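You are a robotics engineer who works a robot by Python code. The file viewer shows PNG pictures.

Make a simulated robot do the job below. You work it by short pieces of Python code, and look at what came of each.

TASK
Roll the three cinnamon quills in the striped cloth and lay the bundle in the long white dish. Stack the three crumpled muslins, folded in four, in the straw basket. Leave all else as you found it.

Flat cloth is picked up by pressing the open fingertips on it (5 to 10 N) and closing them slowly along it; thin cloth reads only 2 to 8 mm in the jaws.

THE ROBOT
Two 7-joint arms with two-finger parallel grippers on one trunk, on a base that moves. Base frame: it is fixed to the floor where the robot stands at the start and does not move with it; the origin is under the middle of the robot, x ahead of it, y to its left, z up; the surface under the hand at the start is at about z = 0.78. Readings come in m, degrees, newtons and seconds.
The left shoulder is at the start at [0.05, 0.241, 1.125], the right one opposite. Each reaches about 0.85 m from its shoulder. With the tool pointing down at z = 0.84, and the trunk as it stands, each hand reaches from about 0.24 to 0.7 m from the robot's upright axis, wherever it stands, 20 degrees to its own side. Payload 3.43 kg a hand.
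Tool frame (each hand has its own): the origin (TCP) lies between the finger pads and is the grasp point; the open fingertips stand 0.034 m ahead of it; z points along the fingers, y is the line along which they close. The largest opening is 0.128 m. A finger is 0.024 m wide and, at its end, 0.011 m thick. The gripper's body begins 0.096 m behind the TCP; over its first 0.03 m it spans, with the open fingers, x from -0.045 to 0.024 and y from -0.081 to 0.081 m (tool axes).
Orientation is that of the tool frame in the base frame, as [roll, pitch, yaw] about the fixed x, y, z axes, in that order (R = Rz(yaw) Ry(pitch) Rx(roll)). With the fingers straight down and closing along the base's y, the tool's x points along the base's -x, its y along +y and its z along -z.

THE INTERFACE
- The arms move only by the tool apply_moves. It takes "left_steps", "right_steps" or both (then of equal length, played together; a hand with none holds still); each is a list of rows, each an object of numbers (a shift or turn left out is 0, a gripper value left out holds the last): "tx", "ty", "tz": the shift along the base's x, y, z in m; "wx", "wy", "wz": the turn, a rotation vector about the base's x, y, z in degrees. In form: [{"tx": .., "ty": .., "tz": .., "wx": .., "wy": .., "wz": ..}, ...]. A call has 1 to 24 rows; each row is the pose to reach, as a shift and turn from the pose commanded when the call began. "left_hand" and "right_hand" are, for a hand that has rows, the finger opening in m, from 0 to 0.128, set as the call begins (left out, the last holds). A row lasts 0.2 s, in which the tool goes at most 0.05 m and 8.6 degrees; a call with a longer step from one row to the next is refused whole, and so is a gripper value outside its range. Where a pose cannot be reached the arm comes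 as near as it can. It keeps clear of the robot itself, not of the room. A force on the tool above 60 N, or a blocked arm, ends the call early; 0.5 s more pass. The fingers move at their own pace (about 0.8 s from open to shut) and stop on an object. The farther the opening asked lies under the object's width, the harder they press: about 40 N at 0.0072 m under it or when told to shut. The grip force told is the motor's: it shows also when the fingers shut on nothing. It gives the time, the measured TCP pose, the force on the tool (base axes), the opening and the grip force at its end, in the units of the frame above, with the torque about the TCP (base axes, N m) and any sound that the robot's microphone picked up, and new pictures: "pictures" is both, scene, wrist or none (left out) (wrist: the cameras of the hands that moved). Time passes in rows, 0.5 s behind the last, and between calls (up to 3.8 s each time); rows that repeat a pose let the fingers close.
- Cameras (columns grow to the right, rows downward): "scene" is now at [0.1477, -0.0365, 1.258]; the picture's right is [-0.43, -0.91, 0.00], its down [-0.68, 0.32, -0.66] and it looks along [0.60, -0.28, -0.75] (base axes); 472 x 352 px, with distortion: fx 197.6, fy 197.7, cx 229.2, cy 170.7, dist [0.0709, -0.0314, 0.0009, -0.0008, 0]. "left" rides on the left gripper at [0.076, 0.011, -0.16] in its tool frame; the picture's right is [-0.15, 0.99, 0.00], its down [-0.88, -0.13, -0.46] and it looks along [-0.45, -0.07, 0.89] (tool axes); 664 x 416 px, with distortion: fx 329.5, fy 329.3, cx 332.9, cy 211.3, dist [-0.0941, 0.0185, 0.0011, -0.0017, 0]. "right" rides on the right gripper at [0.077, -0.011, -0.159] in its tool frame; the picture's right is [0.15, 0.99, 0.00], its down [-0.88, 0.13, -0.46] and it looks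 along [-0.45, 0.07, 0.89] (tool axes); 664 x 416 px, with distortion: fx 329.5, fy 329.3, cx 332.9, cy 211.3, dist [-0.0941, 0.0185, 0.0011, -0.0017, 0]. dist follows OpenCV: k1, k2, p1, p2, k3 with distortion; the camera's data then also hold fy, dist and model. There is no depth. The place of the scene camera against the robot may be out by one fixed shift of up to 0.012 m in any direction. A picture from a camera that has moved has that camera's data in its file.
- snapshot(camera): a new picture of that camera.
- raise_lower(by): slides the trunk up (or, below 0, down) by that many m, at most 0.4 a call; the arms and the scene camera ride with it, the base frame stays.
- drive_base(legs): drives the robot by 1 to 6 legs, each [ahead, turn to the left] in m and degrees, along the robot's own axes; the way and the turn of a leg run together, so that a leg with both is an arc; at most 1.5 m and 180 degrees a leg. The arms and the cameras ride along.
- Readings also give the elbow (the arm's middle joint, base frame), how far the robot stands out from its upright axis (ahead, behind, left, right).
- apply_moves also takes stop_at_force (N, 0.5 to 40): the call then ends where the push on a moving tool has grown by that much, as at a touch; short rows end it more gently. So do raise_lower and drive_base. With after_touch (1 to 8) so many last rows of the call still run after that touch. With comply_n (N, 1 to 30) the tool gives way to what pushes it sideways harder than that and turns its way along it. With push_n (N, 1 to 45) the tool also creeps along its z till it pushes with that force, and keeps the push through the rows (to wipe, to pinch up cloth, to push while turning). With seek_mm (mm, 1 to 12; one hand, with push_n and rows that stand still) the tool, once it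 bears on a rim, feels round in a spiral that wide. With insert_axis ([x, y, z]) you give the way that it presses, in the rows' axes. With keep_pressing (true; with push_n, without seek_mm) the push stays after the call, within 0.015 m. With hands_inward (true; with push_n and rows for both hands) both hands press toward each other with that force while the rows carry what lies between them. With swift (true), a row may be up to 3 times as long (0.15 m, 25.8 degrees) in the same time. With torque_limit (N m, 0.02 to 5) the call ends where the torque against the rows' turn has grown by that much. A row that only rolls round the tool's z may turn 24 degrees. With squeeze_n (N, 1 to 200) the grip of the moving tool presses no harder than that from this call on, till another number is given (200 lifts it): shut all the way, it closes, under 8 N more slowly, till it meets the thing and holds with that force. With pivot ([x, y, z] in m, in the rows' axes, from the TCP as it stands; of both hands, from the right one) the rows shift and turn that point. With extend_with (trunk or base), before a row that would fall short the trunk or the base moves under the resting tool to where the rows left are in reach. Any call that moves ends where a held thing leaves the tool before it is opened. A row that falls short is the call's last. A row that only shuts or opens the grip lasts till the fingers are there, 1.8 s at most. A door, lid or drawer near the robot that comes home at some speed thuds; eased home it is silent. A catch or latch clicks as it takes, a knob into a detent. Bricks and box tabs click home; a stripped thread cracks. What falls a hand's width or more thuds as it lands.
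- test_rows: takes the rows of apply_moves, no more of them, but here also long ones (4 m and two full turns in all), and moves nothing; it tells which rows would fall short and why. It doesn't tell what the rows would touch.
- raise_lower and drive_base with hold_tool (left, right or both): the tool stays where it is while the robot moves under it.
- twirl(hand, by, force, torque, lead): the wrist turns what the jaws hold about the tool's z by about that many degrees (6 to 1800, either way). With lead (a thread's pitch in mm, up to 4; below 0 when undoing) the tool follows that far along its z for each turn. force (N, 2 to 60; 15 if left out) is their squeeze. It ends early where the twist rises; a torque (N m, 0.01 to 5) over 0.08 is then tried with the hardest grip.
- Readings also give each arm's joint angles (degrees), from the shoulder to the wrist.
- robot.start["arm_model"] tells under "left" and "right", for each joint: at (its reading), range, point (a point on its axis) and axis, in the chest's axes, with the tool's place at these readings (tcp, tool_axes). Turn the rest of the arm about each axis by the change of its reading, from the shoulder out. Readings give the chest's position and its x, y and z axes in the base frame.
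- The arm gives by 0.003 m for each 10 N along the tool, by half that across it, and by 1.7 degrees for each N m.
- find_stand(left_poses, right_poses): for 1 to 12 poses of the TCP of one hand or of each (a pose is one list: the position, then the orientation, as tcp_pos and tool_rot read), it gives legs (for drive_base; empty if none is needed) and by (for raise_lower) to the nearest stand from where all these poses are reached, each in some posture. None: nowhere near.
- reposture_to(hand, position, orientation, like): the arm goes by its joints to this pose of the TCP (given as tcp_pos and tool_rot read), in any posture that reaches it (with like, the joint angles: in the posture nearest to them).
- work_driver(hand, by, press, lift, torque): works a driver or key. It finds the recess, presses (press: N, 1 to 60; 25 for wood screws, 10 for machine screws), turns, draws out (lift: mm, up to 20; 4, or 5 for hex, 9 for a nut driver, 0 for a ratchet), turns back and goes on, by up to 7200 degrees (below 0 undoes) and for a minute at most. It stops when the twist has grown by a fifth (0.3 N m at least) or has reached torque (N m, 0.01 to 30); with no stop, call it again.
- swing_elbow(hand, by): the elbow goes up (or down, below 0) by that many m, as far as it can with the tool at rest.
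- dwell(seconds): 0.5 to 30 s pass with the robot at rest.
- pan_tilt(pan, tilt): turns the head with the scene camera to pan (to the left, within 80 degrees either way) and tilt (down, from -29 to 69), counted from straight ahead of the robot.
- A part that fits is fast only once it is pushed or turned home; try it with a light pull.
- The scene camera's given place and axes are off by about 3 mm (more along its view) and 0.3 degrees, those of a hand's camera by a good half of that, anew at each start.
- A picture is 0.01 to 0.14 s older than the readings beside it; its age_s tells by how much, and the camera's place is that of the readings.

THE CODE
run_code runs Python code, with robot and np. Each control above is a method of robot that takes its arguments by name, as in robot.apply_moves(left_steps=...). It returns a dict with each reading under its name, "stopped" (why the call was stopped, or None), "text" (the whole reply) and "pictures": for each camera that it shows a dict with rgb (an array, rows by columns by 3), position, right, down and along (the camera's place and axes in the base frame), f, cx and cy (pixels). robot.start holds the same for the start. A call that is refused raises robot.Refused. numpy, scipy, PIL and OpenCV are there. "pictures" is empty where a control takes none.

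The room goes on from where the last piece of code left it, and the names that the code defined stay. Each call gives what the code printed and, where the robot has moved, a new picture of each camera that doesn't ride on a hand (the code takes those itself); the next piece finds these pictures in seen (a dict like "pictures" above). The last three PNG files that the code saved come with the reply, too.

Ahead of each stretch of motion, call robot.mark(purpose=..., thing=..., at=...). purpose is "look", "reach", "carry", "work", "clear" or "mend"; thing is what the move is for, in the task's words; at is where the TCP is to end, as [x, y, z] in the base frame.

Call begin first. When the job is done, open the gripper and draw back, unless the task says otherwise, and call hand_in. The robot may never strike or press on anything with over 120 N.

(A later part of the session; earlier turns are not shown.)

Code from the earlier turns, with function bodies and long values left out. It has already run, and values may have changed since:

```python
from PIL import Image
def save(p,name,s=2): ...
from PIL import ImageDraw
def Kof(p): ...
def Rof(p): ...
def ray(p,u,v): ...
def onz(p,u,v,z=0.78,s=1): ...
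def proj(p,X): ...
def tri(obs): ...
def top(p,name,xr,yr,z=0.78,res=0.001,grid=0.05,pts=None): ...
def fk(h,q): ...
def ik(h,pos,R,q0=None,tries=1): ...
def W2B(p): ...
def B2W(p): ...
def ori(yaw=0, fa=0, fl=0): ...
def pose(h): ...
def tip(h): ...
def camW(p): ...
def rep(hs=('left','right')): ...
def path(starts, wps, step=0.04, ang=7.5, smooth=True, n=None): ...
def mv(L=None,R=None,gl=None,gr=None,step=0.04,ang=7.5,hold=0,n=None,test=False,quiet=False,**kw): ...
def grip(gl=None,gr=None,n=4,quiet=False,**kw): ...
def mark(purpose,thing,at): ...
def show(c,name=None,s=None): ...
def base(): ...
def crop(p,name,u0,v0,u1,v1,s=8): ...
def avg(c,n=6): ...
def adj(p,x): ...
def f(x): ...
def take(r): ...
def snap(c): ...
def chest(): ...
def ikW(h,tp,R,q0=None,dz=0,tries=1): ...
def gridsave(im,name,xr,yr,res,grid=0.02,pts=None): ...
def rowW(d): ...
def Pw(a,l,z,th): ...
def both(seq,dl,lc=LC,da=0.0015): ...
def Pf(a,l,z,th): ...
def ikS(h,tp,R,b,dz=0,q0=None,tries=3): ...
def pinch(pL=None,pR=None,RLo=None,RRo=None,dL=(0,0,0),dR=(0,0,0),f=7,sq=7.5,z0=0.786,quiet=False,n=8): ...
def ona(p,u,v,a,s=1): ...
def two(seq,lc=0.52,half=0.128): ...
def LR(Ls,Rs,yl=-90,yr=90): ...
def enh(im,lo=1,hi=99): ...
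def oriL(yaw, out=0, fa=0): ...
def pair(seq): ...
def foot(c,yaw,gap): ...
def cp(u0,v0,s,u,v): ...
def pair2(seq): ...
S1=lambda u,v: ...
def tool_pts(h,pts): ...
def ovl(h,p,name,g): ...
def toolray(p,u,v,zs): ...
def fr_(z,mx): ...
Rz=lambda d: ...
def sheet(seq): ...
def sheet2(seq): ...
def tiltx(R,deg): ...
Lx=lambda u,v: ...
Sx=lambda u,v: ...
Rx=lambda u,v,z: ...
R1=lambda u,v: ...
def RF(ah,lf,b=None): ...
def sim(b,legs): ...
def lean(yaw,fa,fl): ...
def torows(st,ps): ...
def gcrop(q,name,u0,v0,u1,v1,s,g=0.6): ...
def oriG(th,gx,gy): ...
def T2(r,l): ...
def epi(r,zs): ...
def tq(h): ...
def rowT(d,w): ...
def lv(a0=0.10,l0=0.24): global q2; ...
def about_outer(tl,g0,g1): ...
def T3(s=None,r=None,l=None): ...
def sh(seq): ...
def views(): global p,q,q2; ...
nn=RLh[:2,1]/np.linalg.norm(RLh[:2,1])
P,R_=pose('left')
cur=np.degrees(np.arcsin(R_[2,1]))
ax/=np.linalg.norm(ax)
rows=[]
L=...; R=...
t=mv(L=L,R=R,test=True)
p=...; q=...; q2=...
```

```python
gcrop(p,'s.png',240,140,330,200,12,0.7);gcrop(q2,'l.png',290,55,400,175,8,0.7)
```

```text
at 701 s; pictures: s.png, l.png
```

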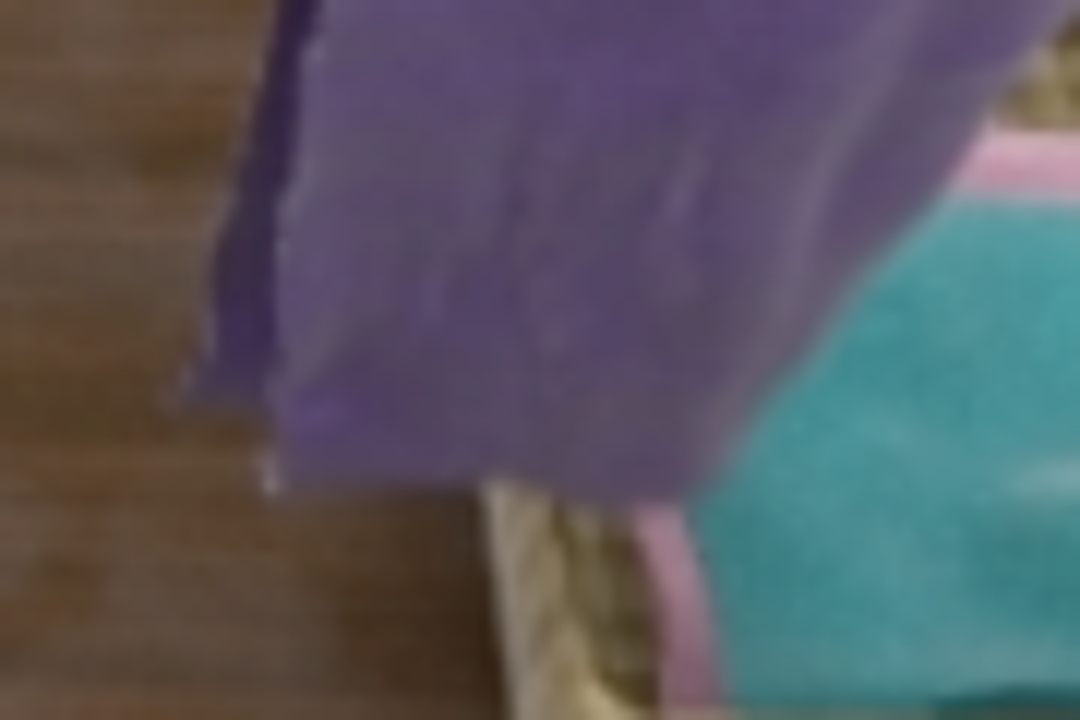

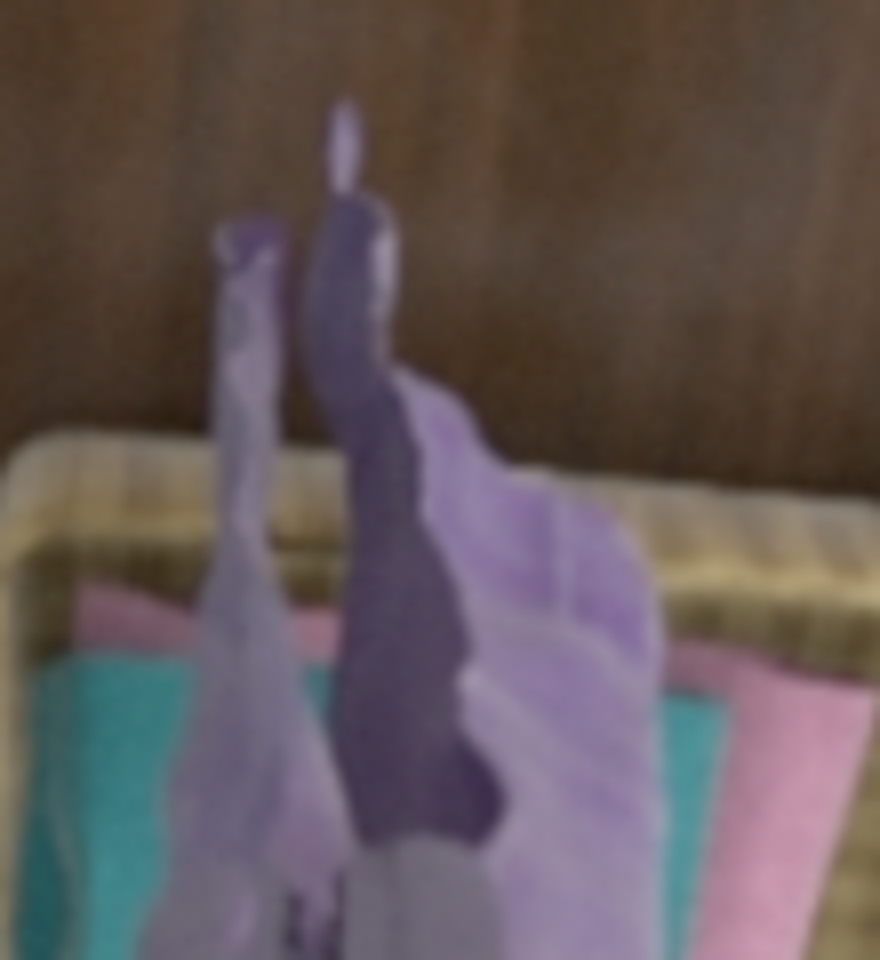

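```python
def T3(*obs):
    X,e=tri([(c,*uv,1) for c,uv in obs]);return np.round(X,4),np.round(e,4)
print('near hem corner',T3((p,cp(240,140,12,270,490)),(q2,cp(290,55,8,222,240))))
print('far hem corner',T3((p,cp(240,140,12,165,400)),(q2,cp(290,55,8,345,100))))
print('near fold corner',T3((p,cp(240,140,12,685,500)),(q,cp(100,40,3,705,76))))
print(q['position'],p['position'])
for z in (0.85,0.86):
    print(z,onz(q,*cp(100,40,3,697,74),z).round(3),onz(q,*cp(100,40,3,612,105),z).round(3))
top(p,'s.png',(0.02,0.32),(0.0,0.32),z=0.797,res=0.0004,grid=0.02)
top(q2,'l.png',(0.02,0.32),(0.0,0.32),z=0.797,res=0.0004,grid=0.02)
```

```text
near hem corner (array([0.0931, 0.3229, 0.8582]), array([0.0007, 0.0007]))
far hem corner (array([0.1097, 0.3443, 0.8609]), array([0.0015, 0.0015]))
near fold corner (array([0.1327, 0.2257, 0.7924]), array([0.0038, 0.0038]))
[0.17407215 0.12638372 1.2705    ] [-0.12253588  0.39046145  1.24739863]
0.85 [0.143 0.217 0.85 ] [0.17  0.242 0.85 ]
0.86 [0.144 0.215 0.86 ] [0.17  0.239 0.86 ]
at 701 s; pictures: s.png, l.png
```

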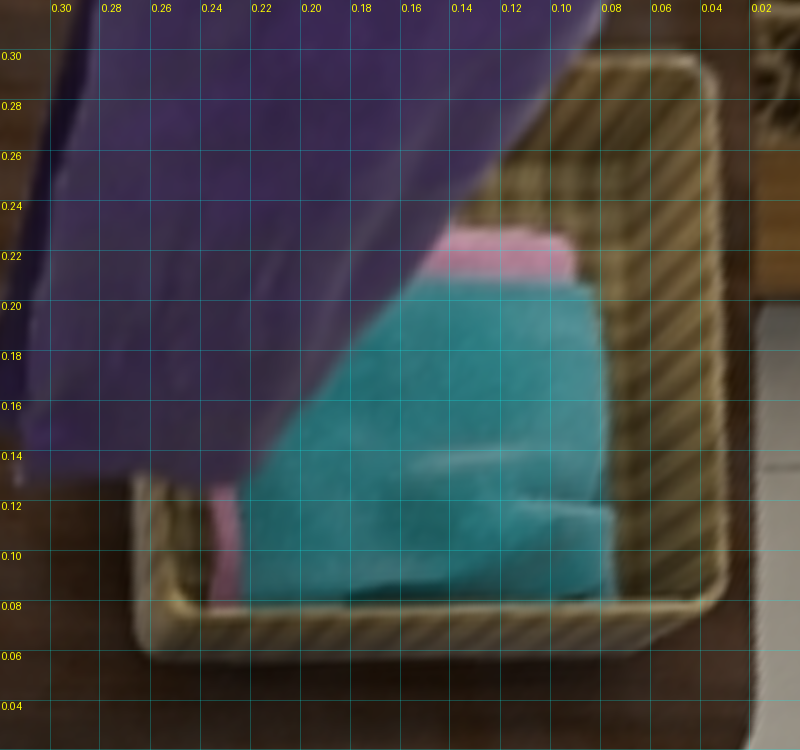

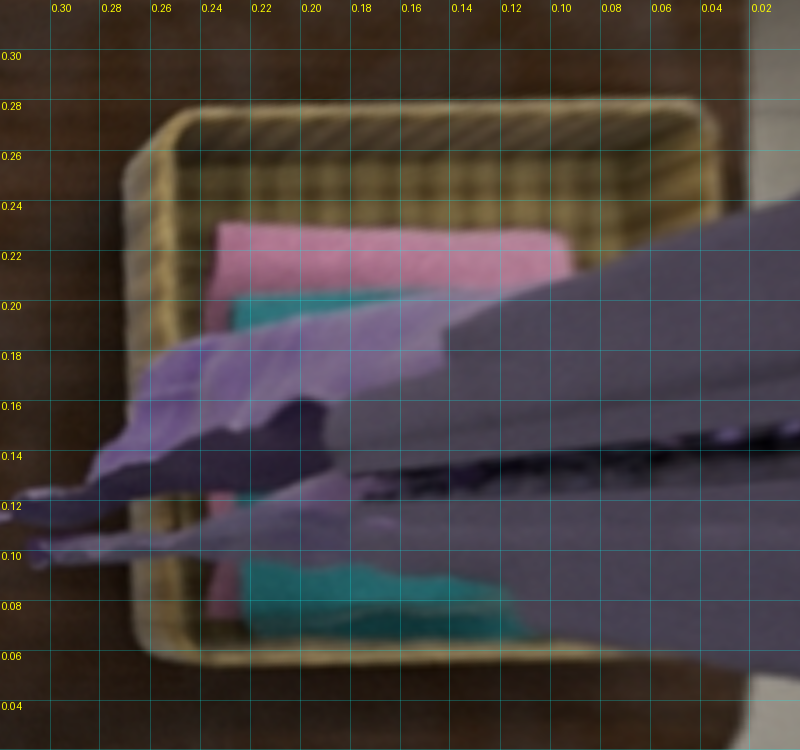

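```python
p=avg('scene',4);q=avg('right',4);q2=avg('left',4)
zs=[0.83,0.84,0.85,0.86,0.87,0.88]
pts=[onz(p,*cp(240,140,12,685,500),z) for z in zs];print(np.round(pts,3))
def ov2(c,name,pts,u0,v0,u1,v1,s,g=0.8):
    gcrop(c,name,u0,v0,u1,v1,s,g);I=Image.open(name);d=ImageDraw.Draw(I)
    for i,(u,v) in enumerate(proj(c,np.array(pts))):
        x=(u-u0+.5)*s;y=(v-v0+.5)*s;d.ellipse([x-4,y-4,x+4,y+4],outline=(255,0,0));d.text((x+6,y-5),str(i),fill=(255,255,0))
    I.save(name)
ov2(q,'r.png',pts+[[0.0931,0.3229,0.8582],[0.1097,0.3443,0.8609]],270,50,400,190,8)
gcrop(p,'s.png',240,30,400,200,6,0.65)
```

```text
[[0.109 0.237 0.83 ]
 [0.103 0.241 0.84 ]
 [0.098 0.244 0.85 ]
 [0.092 0.248 0.86 ]
 [0.087 0.252 0.87 ]
 [0.081 0.255 0.88 ]]
at 701 s; pictures: r.png, s.png
```

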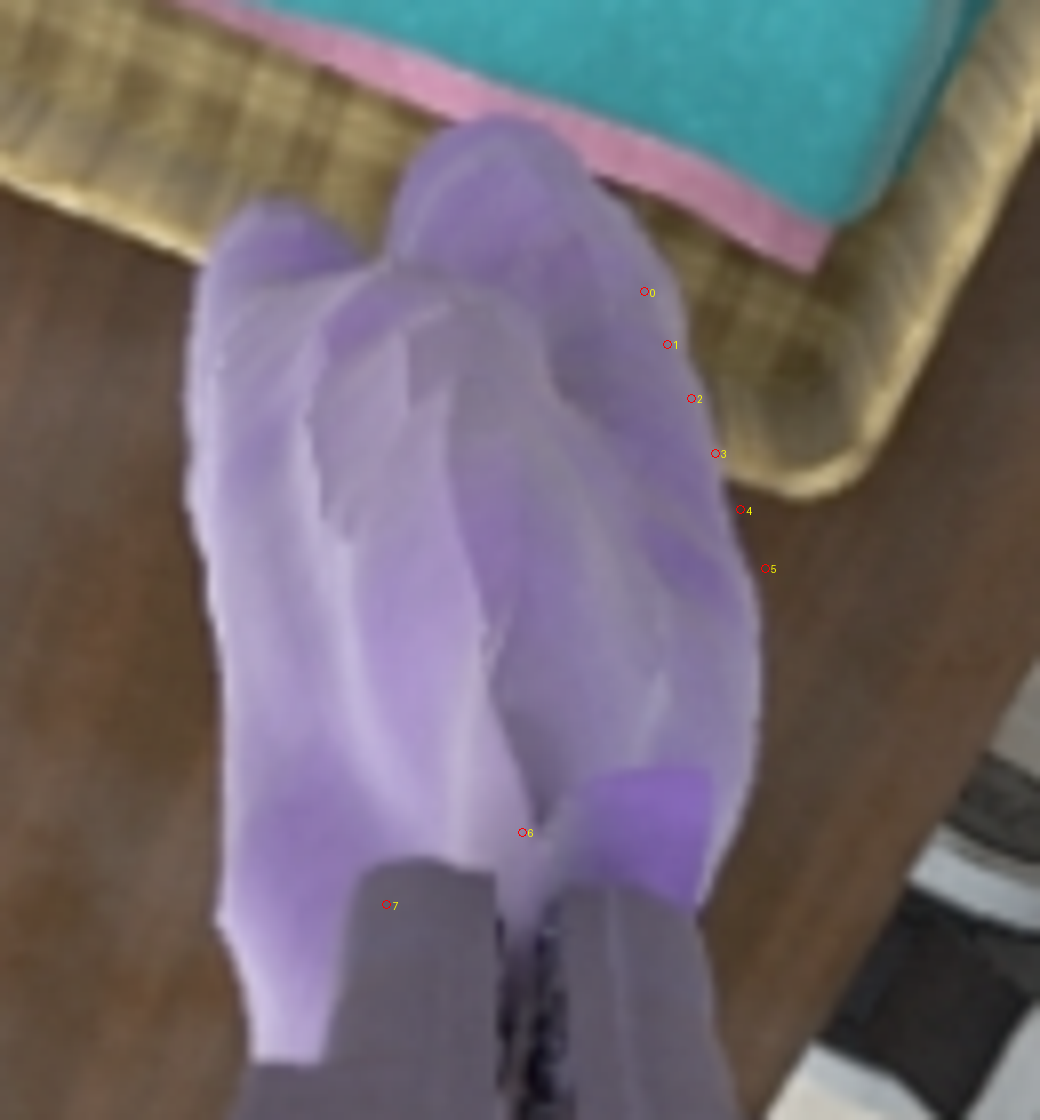

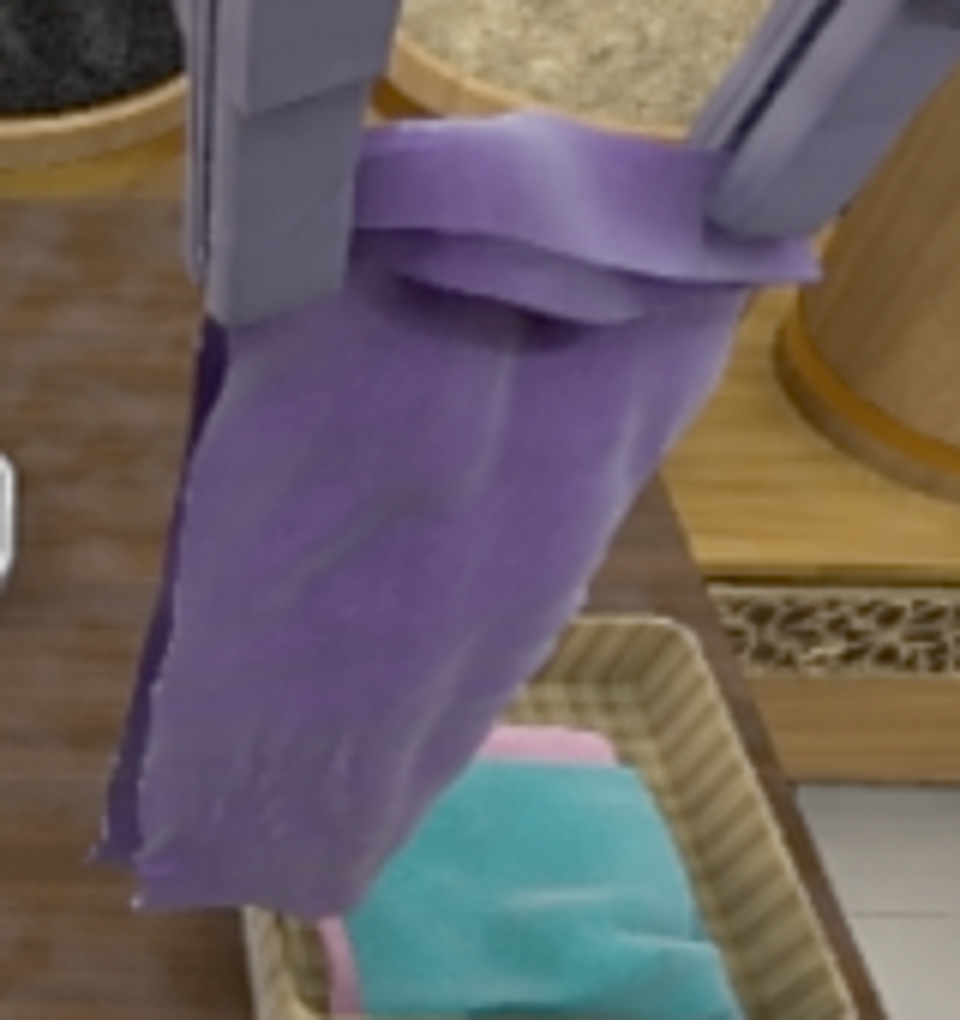

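```python
L,R=pair([(0.06,0.185,1.095,90,0.053,10,0),(0.017,0.163,1.088,80,0.053,10,0)])
t=mv(L=L,R=R,test=True)
if 'every row' in t['text']:
    mv(L=L,R=R,step=0.025,ang=5)
    p=avg('scene',4);q2=avg('left',3);q=avg('right',3)
    gcrop(p,'s.png',260,90,472,280,5,0.8);gcrop(q2,'l.png',150,20,600,280,3,0.7);gcrop(q,'r.png',100,20,550,280,3,0.8)
```

```text
6 rows every row is in reach
t 703.3 stopped: None
left tcp [0.0267 0.2214 1.1218] tip [0.0258 0.2155 1.0883] z [-0.03 -0.17 -0.98] y [ 0.98 -0.18  0.01] F [ 0.4  2.  -0.8] gap 0.0029 gf 17.2 q [115.3, -12.4, -71.3, 78.9, 113.0, -96.2, -3.4]
right tcp [0.007  0.1055 1.1212] tip [0.0081 0.1112 1.0877] z [ 0.03  0.17 -0.99] y [-0.98  0.18 -0.  ] F [-0.1 -0.1 -0.8] gap 0.0033 gf 21.4 q [132.0, 76.5, -83.5, 125.8, 132.7, -110.6, -15.6]
  > left joints allow a turn about the tool's z of: [170.0, -190.0]
  > right joints allow a turn about the tool's z of: [190.0, -160.0]
at 705 s; pictures: scene, s.png, l.png, r.png
```

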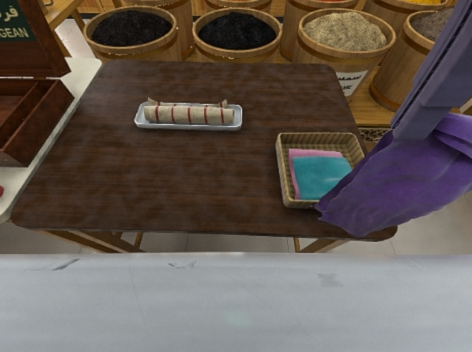

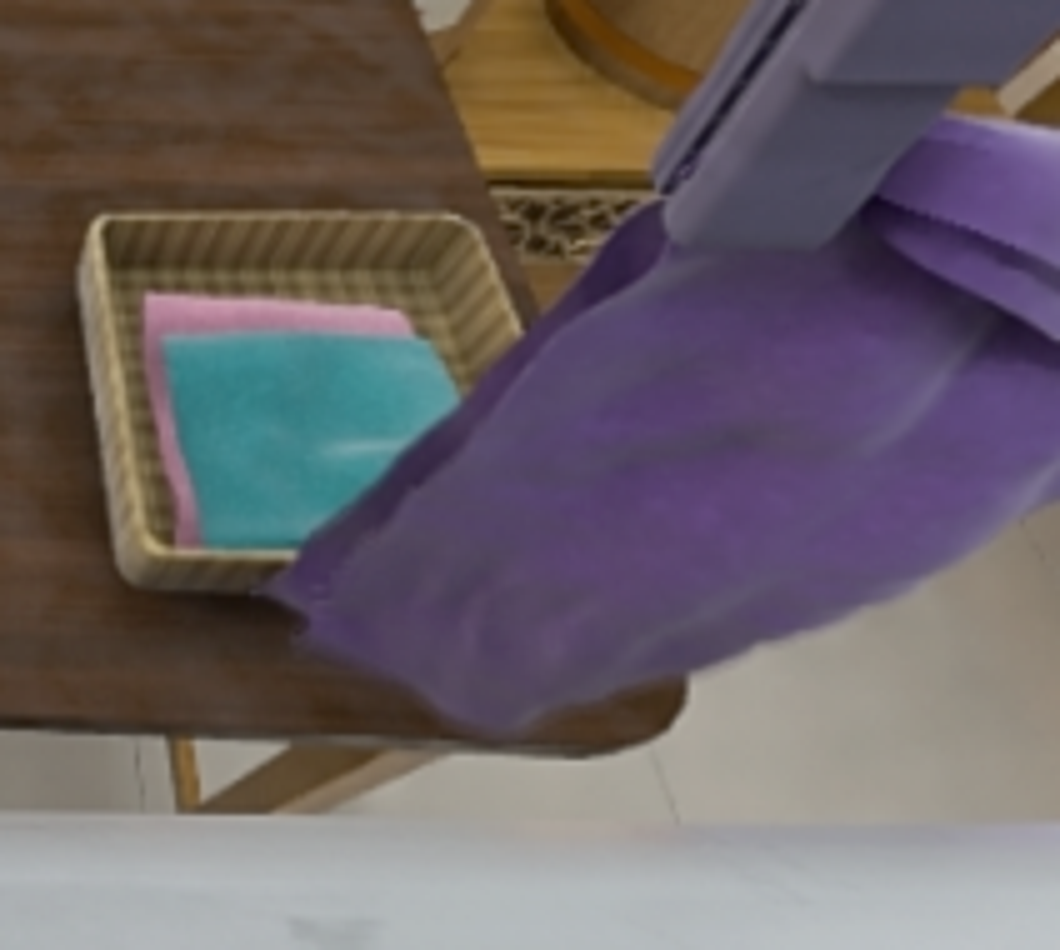

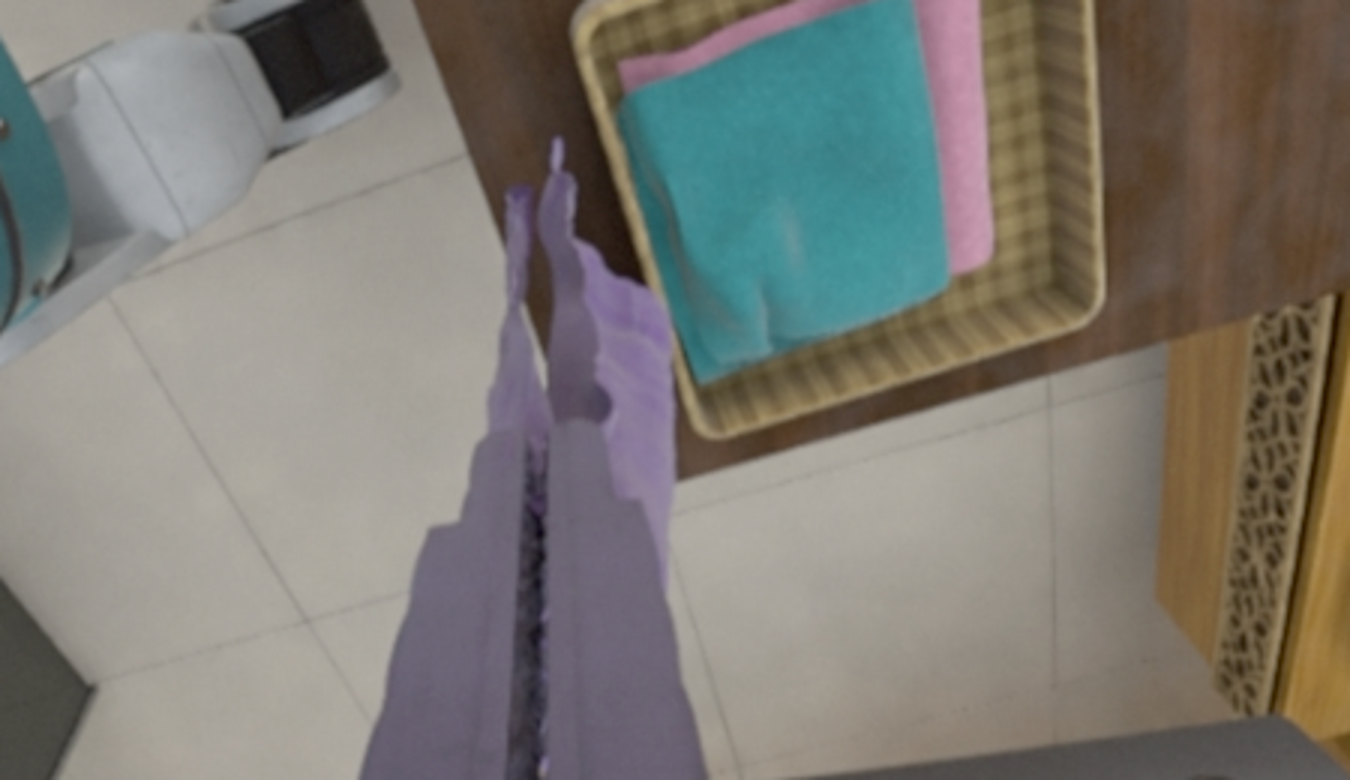

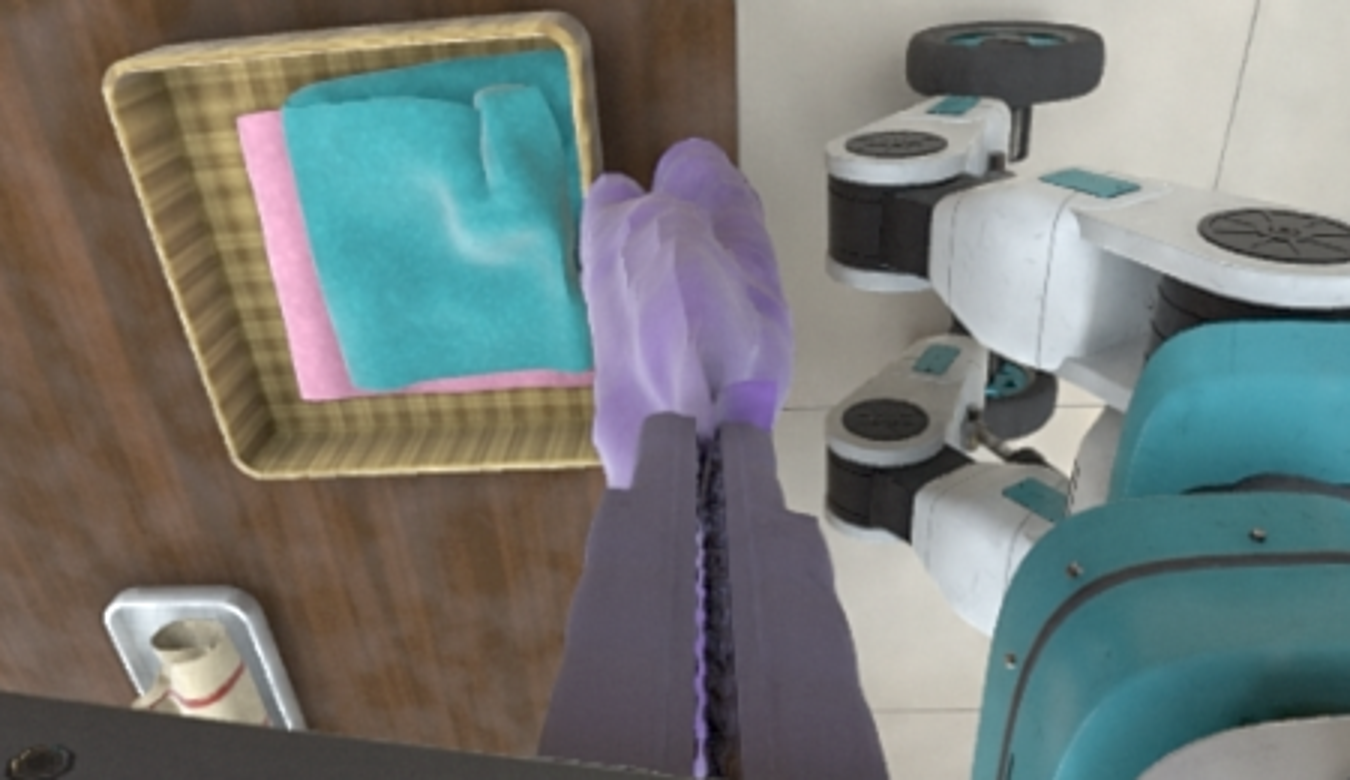

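```python
seq=[(0.007,0.163,1.075,80,0.053,10,0),(0.010,0.163,1.050,80,0.053,10,0),(0.085,0.162,1.012,84,0.053,10,0),(0.145,0.162,0.972,90,0.053,10,0),(0.195,0.162,0.94,90,0.053,10,0),(0.218,0.162,0.928,90,0.053,10,0)]
L,R=pair(seq);t=mv(L=L,R=R,test=True,step=0.02)
if 'every row' in t['text']:
    mark('work','purple muslin: lay the first half in the basket',[0.218,0.21,0.928])
    mv(L=L,R=R,step=0.018)
    p=avg('scene',4);q2=avg('left',3);q=avg('right',3)
    gcrop(p,'s.png',250,80,430,240,6,0.8);gcrop(q2,'l.png',50,20,550,280,3,0.7);gcrop(q,'r.png',200,20,664,300,3,0.8)
```

```text
16 rows every row is in reach
t 709.3 stopped: None
left tcp [0.2178 0.2205 0.9611] tip [0.2179 0.2145 0.9276] z [ 0.   -0.18 -0.98] y [1. 0. 0.] F [ 0.2  2.  -0.1] gap 0.0029 gf 17.8 q [97.6, -17.4, -88.3, 48.1, 100.1, -85.3, -26.1]
right tcp [0.218  0.1028 0.9619] tip [0.2181 0.1088 0.9284] z [ 0.    0.18 -0.98] y [-1.  0. -0.] F [-0.1  0.7 -0.3] gap 0.0033 gf 22.1 q [107.8, 59.3, -102.1, 96.6, 107.1, -85.8, -51.7]
  > left joints allow a turn about the tool's z of: [140.0, -60.0]
  > right joints allow a turn about the tool's z of: [230.0, -120.0]
at 710 s; pictures: scene, s.png, l.png, r.png
```

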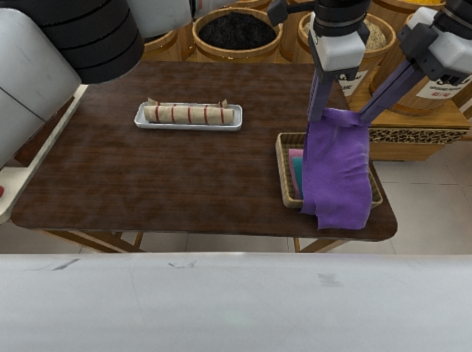

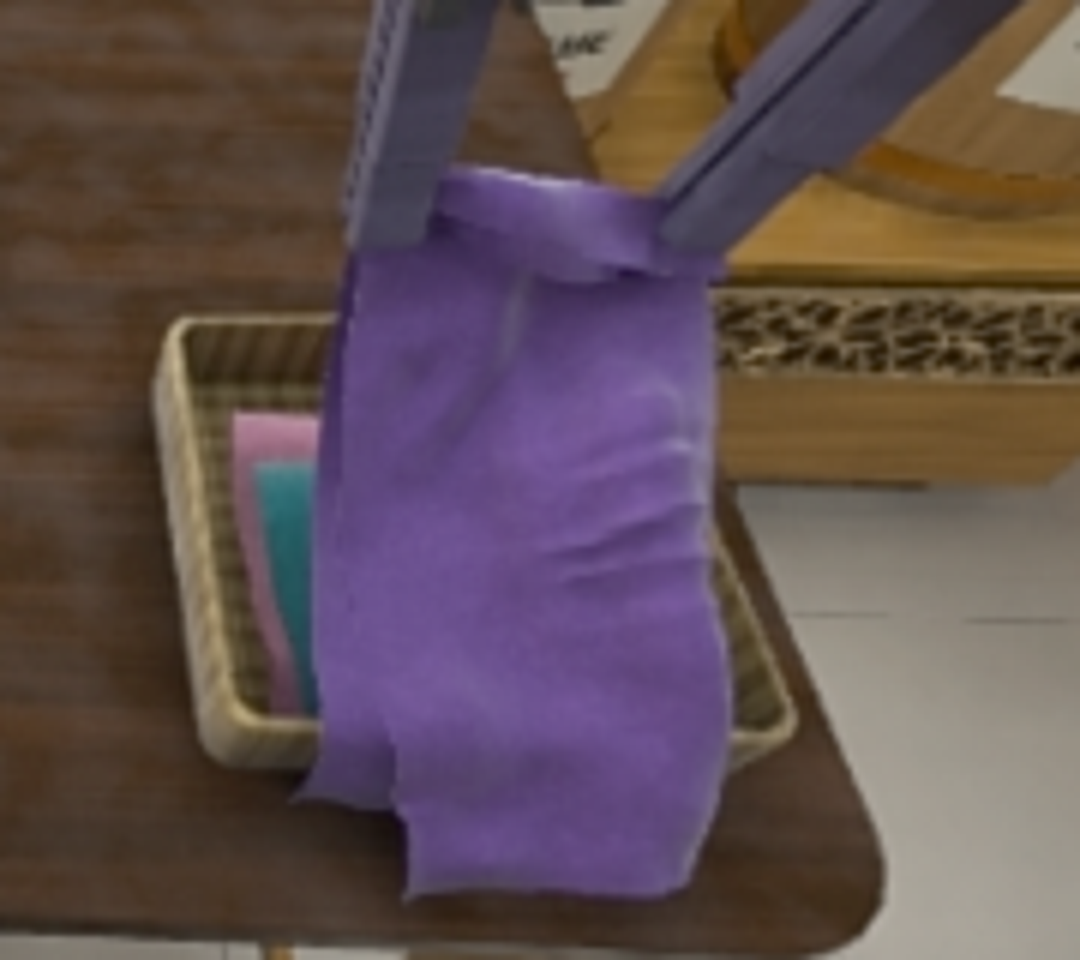

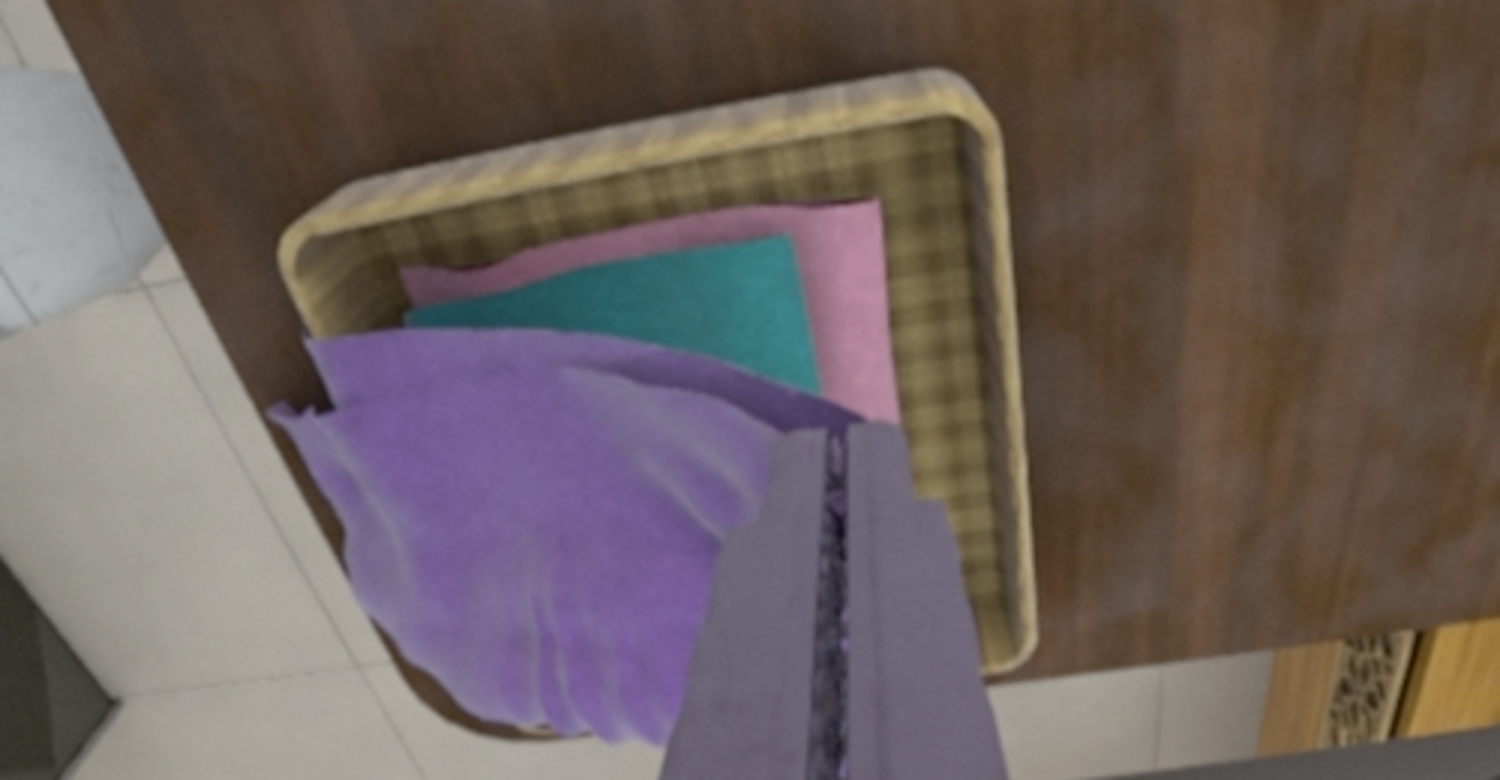

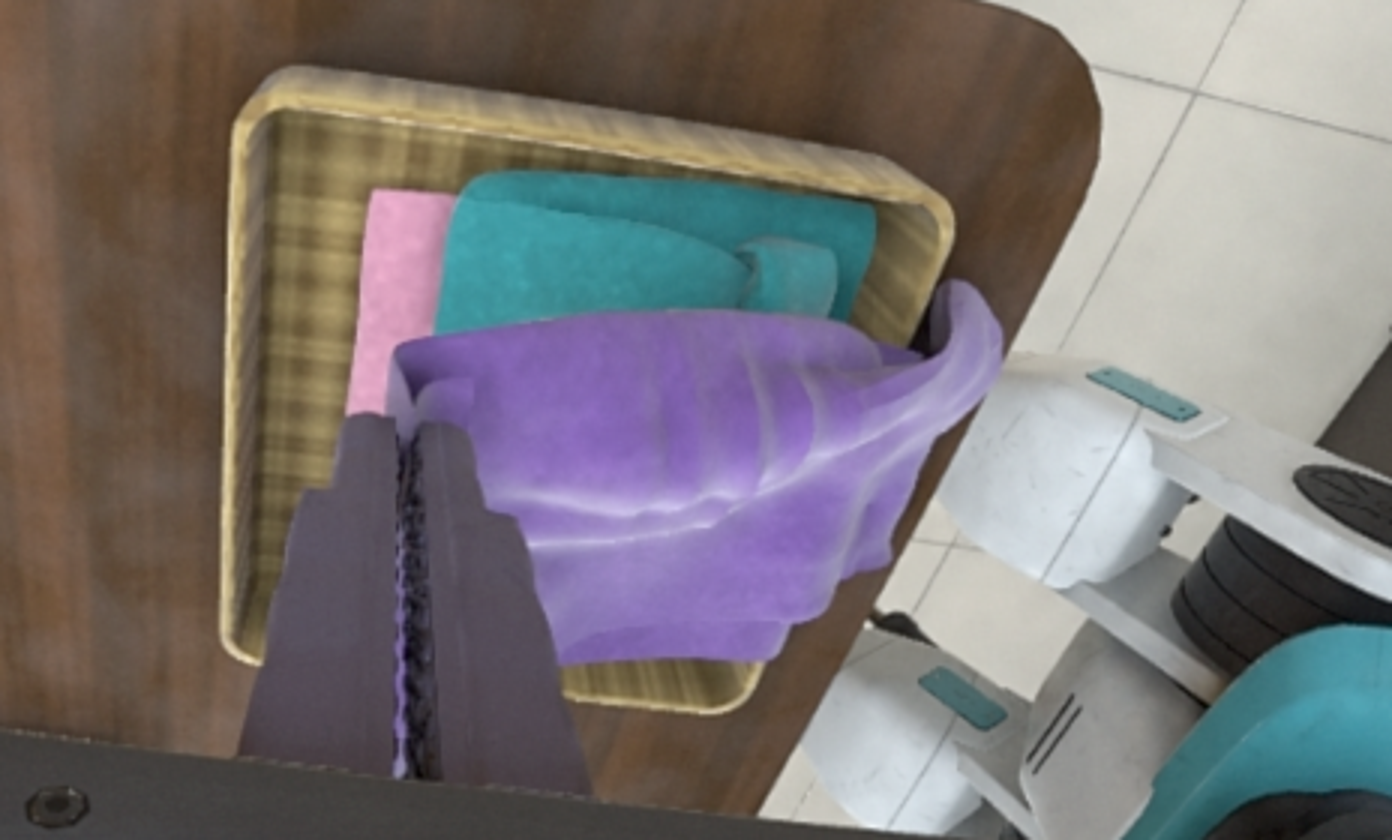

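```python
print('under corner',T3((p,cp(250,80,6,295,800)),(q2,cp(50,20,3,303,330))))
print('upper corner',T3((p,cp(250,80,6,405,900)),(q2,cp(50,20,3,267,410))))
print('upper lobe',T3((p,cp(250,80,6,690,885)),(q,cp(200,20,3,960,282))))
gcrop(q,'r.png',440,90,560,250,7,0.6);gcrop(q2,'l.png',110,100,290,290,5,0.7)
```

```text
under corner (array([0.0418, 0.2291, 0.8011]), array([0.0045, 0.0045]))
upper corner (array([0.0077, 0.1953, 0.7911]), array([0.0003, 0.0003]))
upper lobe (array([0.0251, 0.0845, 0.7779]), array([0.0046, 0.0046]))
at 710 s; pictures: r.png, l.png
```

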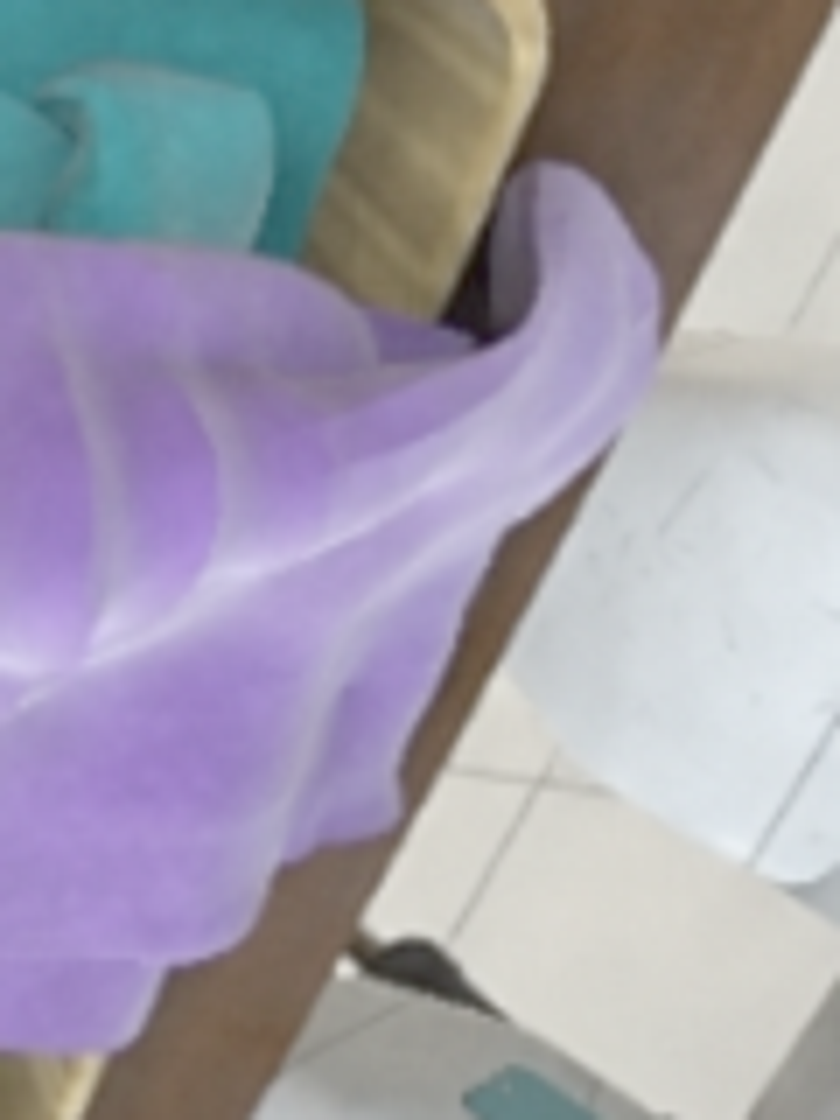

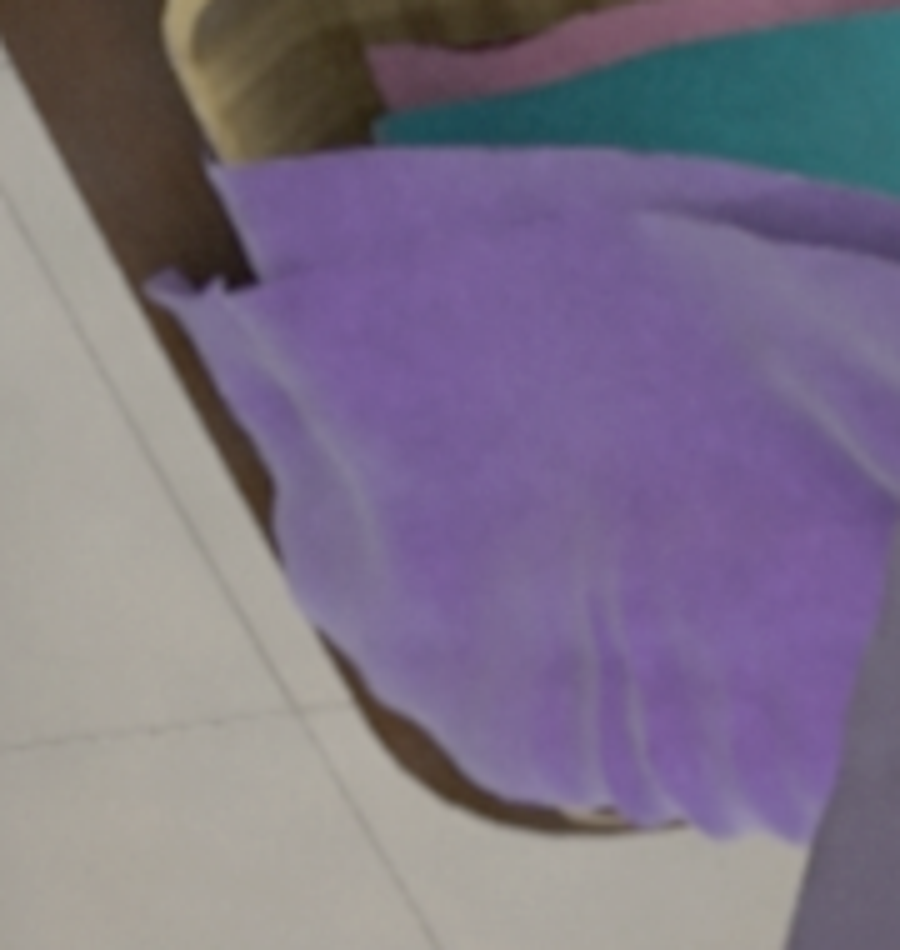

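```python
seq=[(0.243,0.163,0.919,90,0.053,10,8),(0.264,0.164,0.912,90,0.053,10,14)]
L,R=pair(seq);t=mv(L=L,R=R,test=True,step=0.02)
if 'every row' in t['text']:
    mv(L=L,R=R,step=0.01,ang=4)
    p=avg('scene',4);q2=avg('left',3);q=avg('right',3)
    gcrop(p,'s.png',250,80,430,240,6,0.8);gcrop(q2,'l.png',50,20,550,280,3,0.7);gcrop(q,'r.png',200,20,664,300,3,0.8)
```

```text
4 rows every row is in reach
t 711.4 stopped: None
left tcp [0.2563 0.2232 0.9444] tip [0.2643 0.2175 0.9119] z [ 0.24 -0.17 -0.96] y [0.97 0.   0.24] F [-0.9 -0.4  0.4] gap 0.0029 gf 17.6 q [97.6, -14.7, -93.1, 56.1, 89.5, -75.8, -21.2]
right tcp [0.256  0.1051 0.9443] tip [0.264  0.1111 0.9118] z [ 0.24  0.17 -0.96] y [-0.97 -0.   -0.24] F [-2.5 -0.4 -1.7] gap 0.0033 gf 22.2 q [104.8, 62.1, -101.6, 101.8, 95.7, -73.1, -50.3]
  > left joints allow a turn about the tool's z of: [150.0, -190.0]
  > right joints allow a turn about the tool's z of: [220.0, -120.0]
at 712 s; pictures: scene, s.png, l.png, r.png
```

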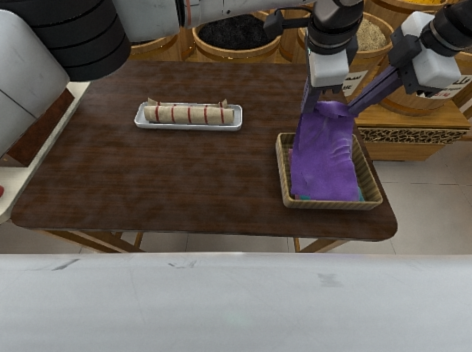

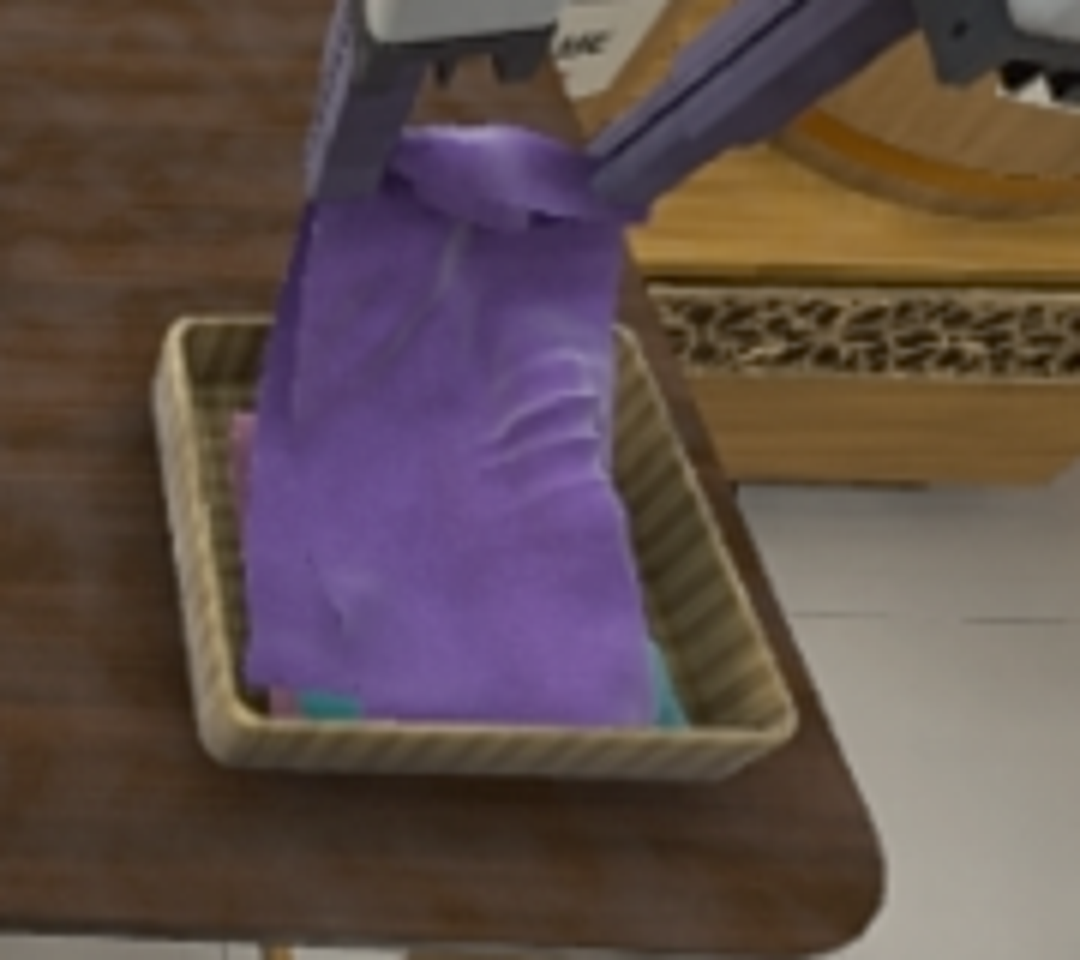

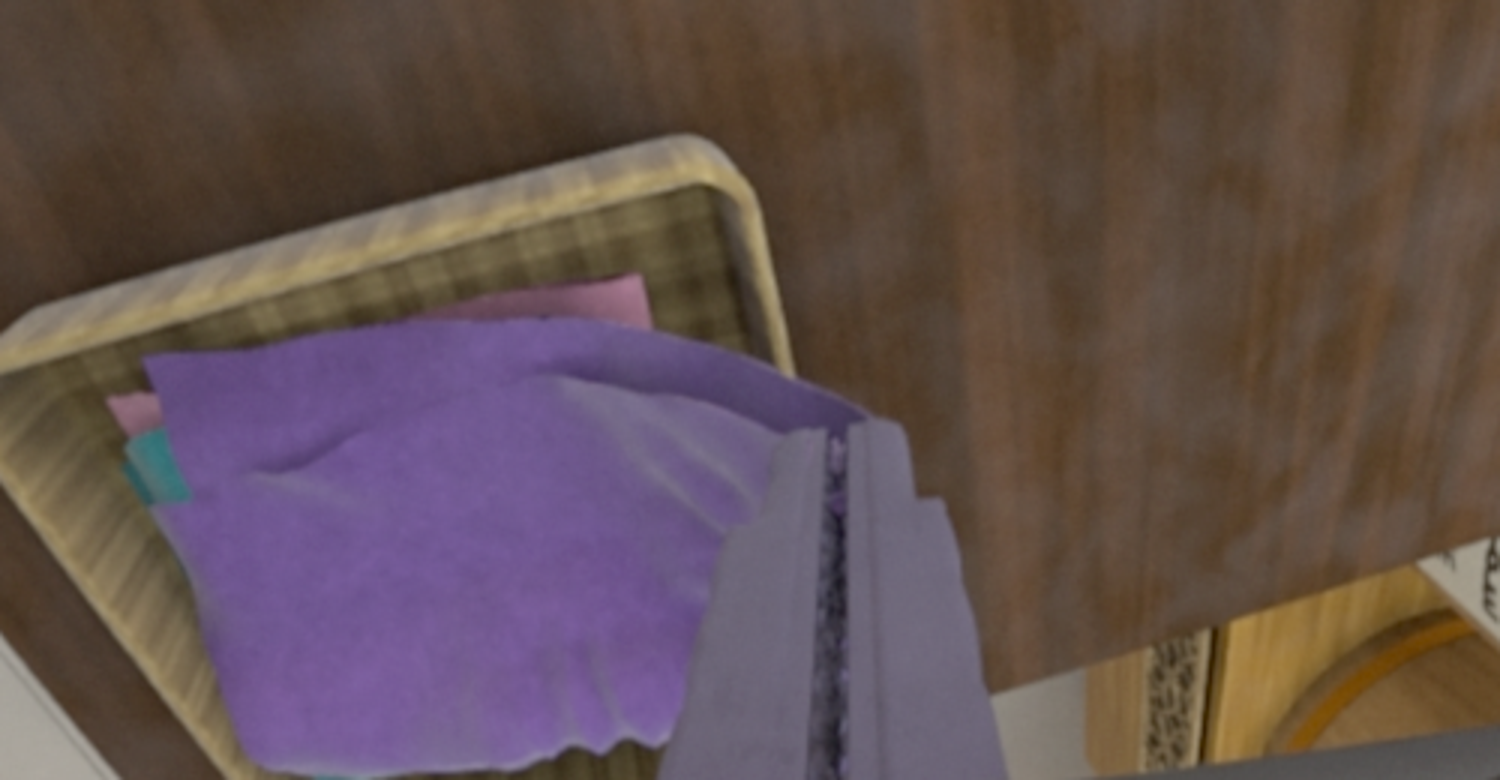

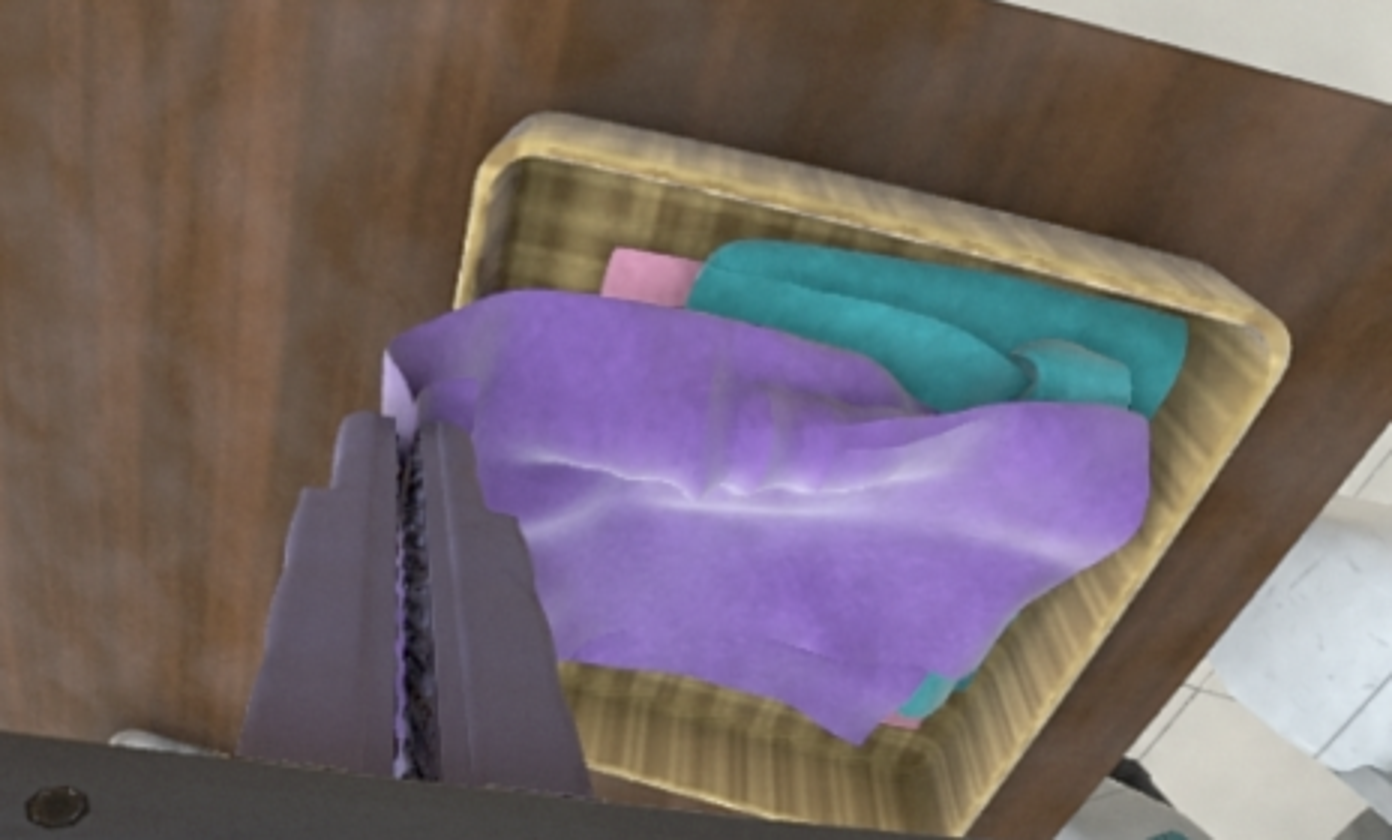

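```python
print('under corner',T3((p,cp(250,80,6,246,683)),(q2,cp(50,20,3,145,357)),(q,cp(200,20,3,862,743))))
print('upper corner',T3((q2,cp(50,20,3,152,507)),(q,cp(200,20,3,968,678))))
top(q2,'l.png',(0.04,0.28),(0.03,0.28),z=0.799,res=0.0003,grid=0.02)
top(q,'r.png',(0.04,0.28),(0.03,0.28),z=0.802,res=0.0003,grid=0.02)
```

```text
under corner (array([0.0937, 0.2428, 0.7907]), array([0.0015, 0.0022, 0.0017]))
upper corner (array([0.0723, 0.2   , 0.7909]), array([0.0019, 0.0019]))
at 712 s; pictures: l.png, r.png
```

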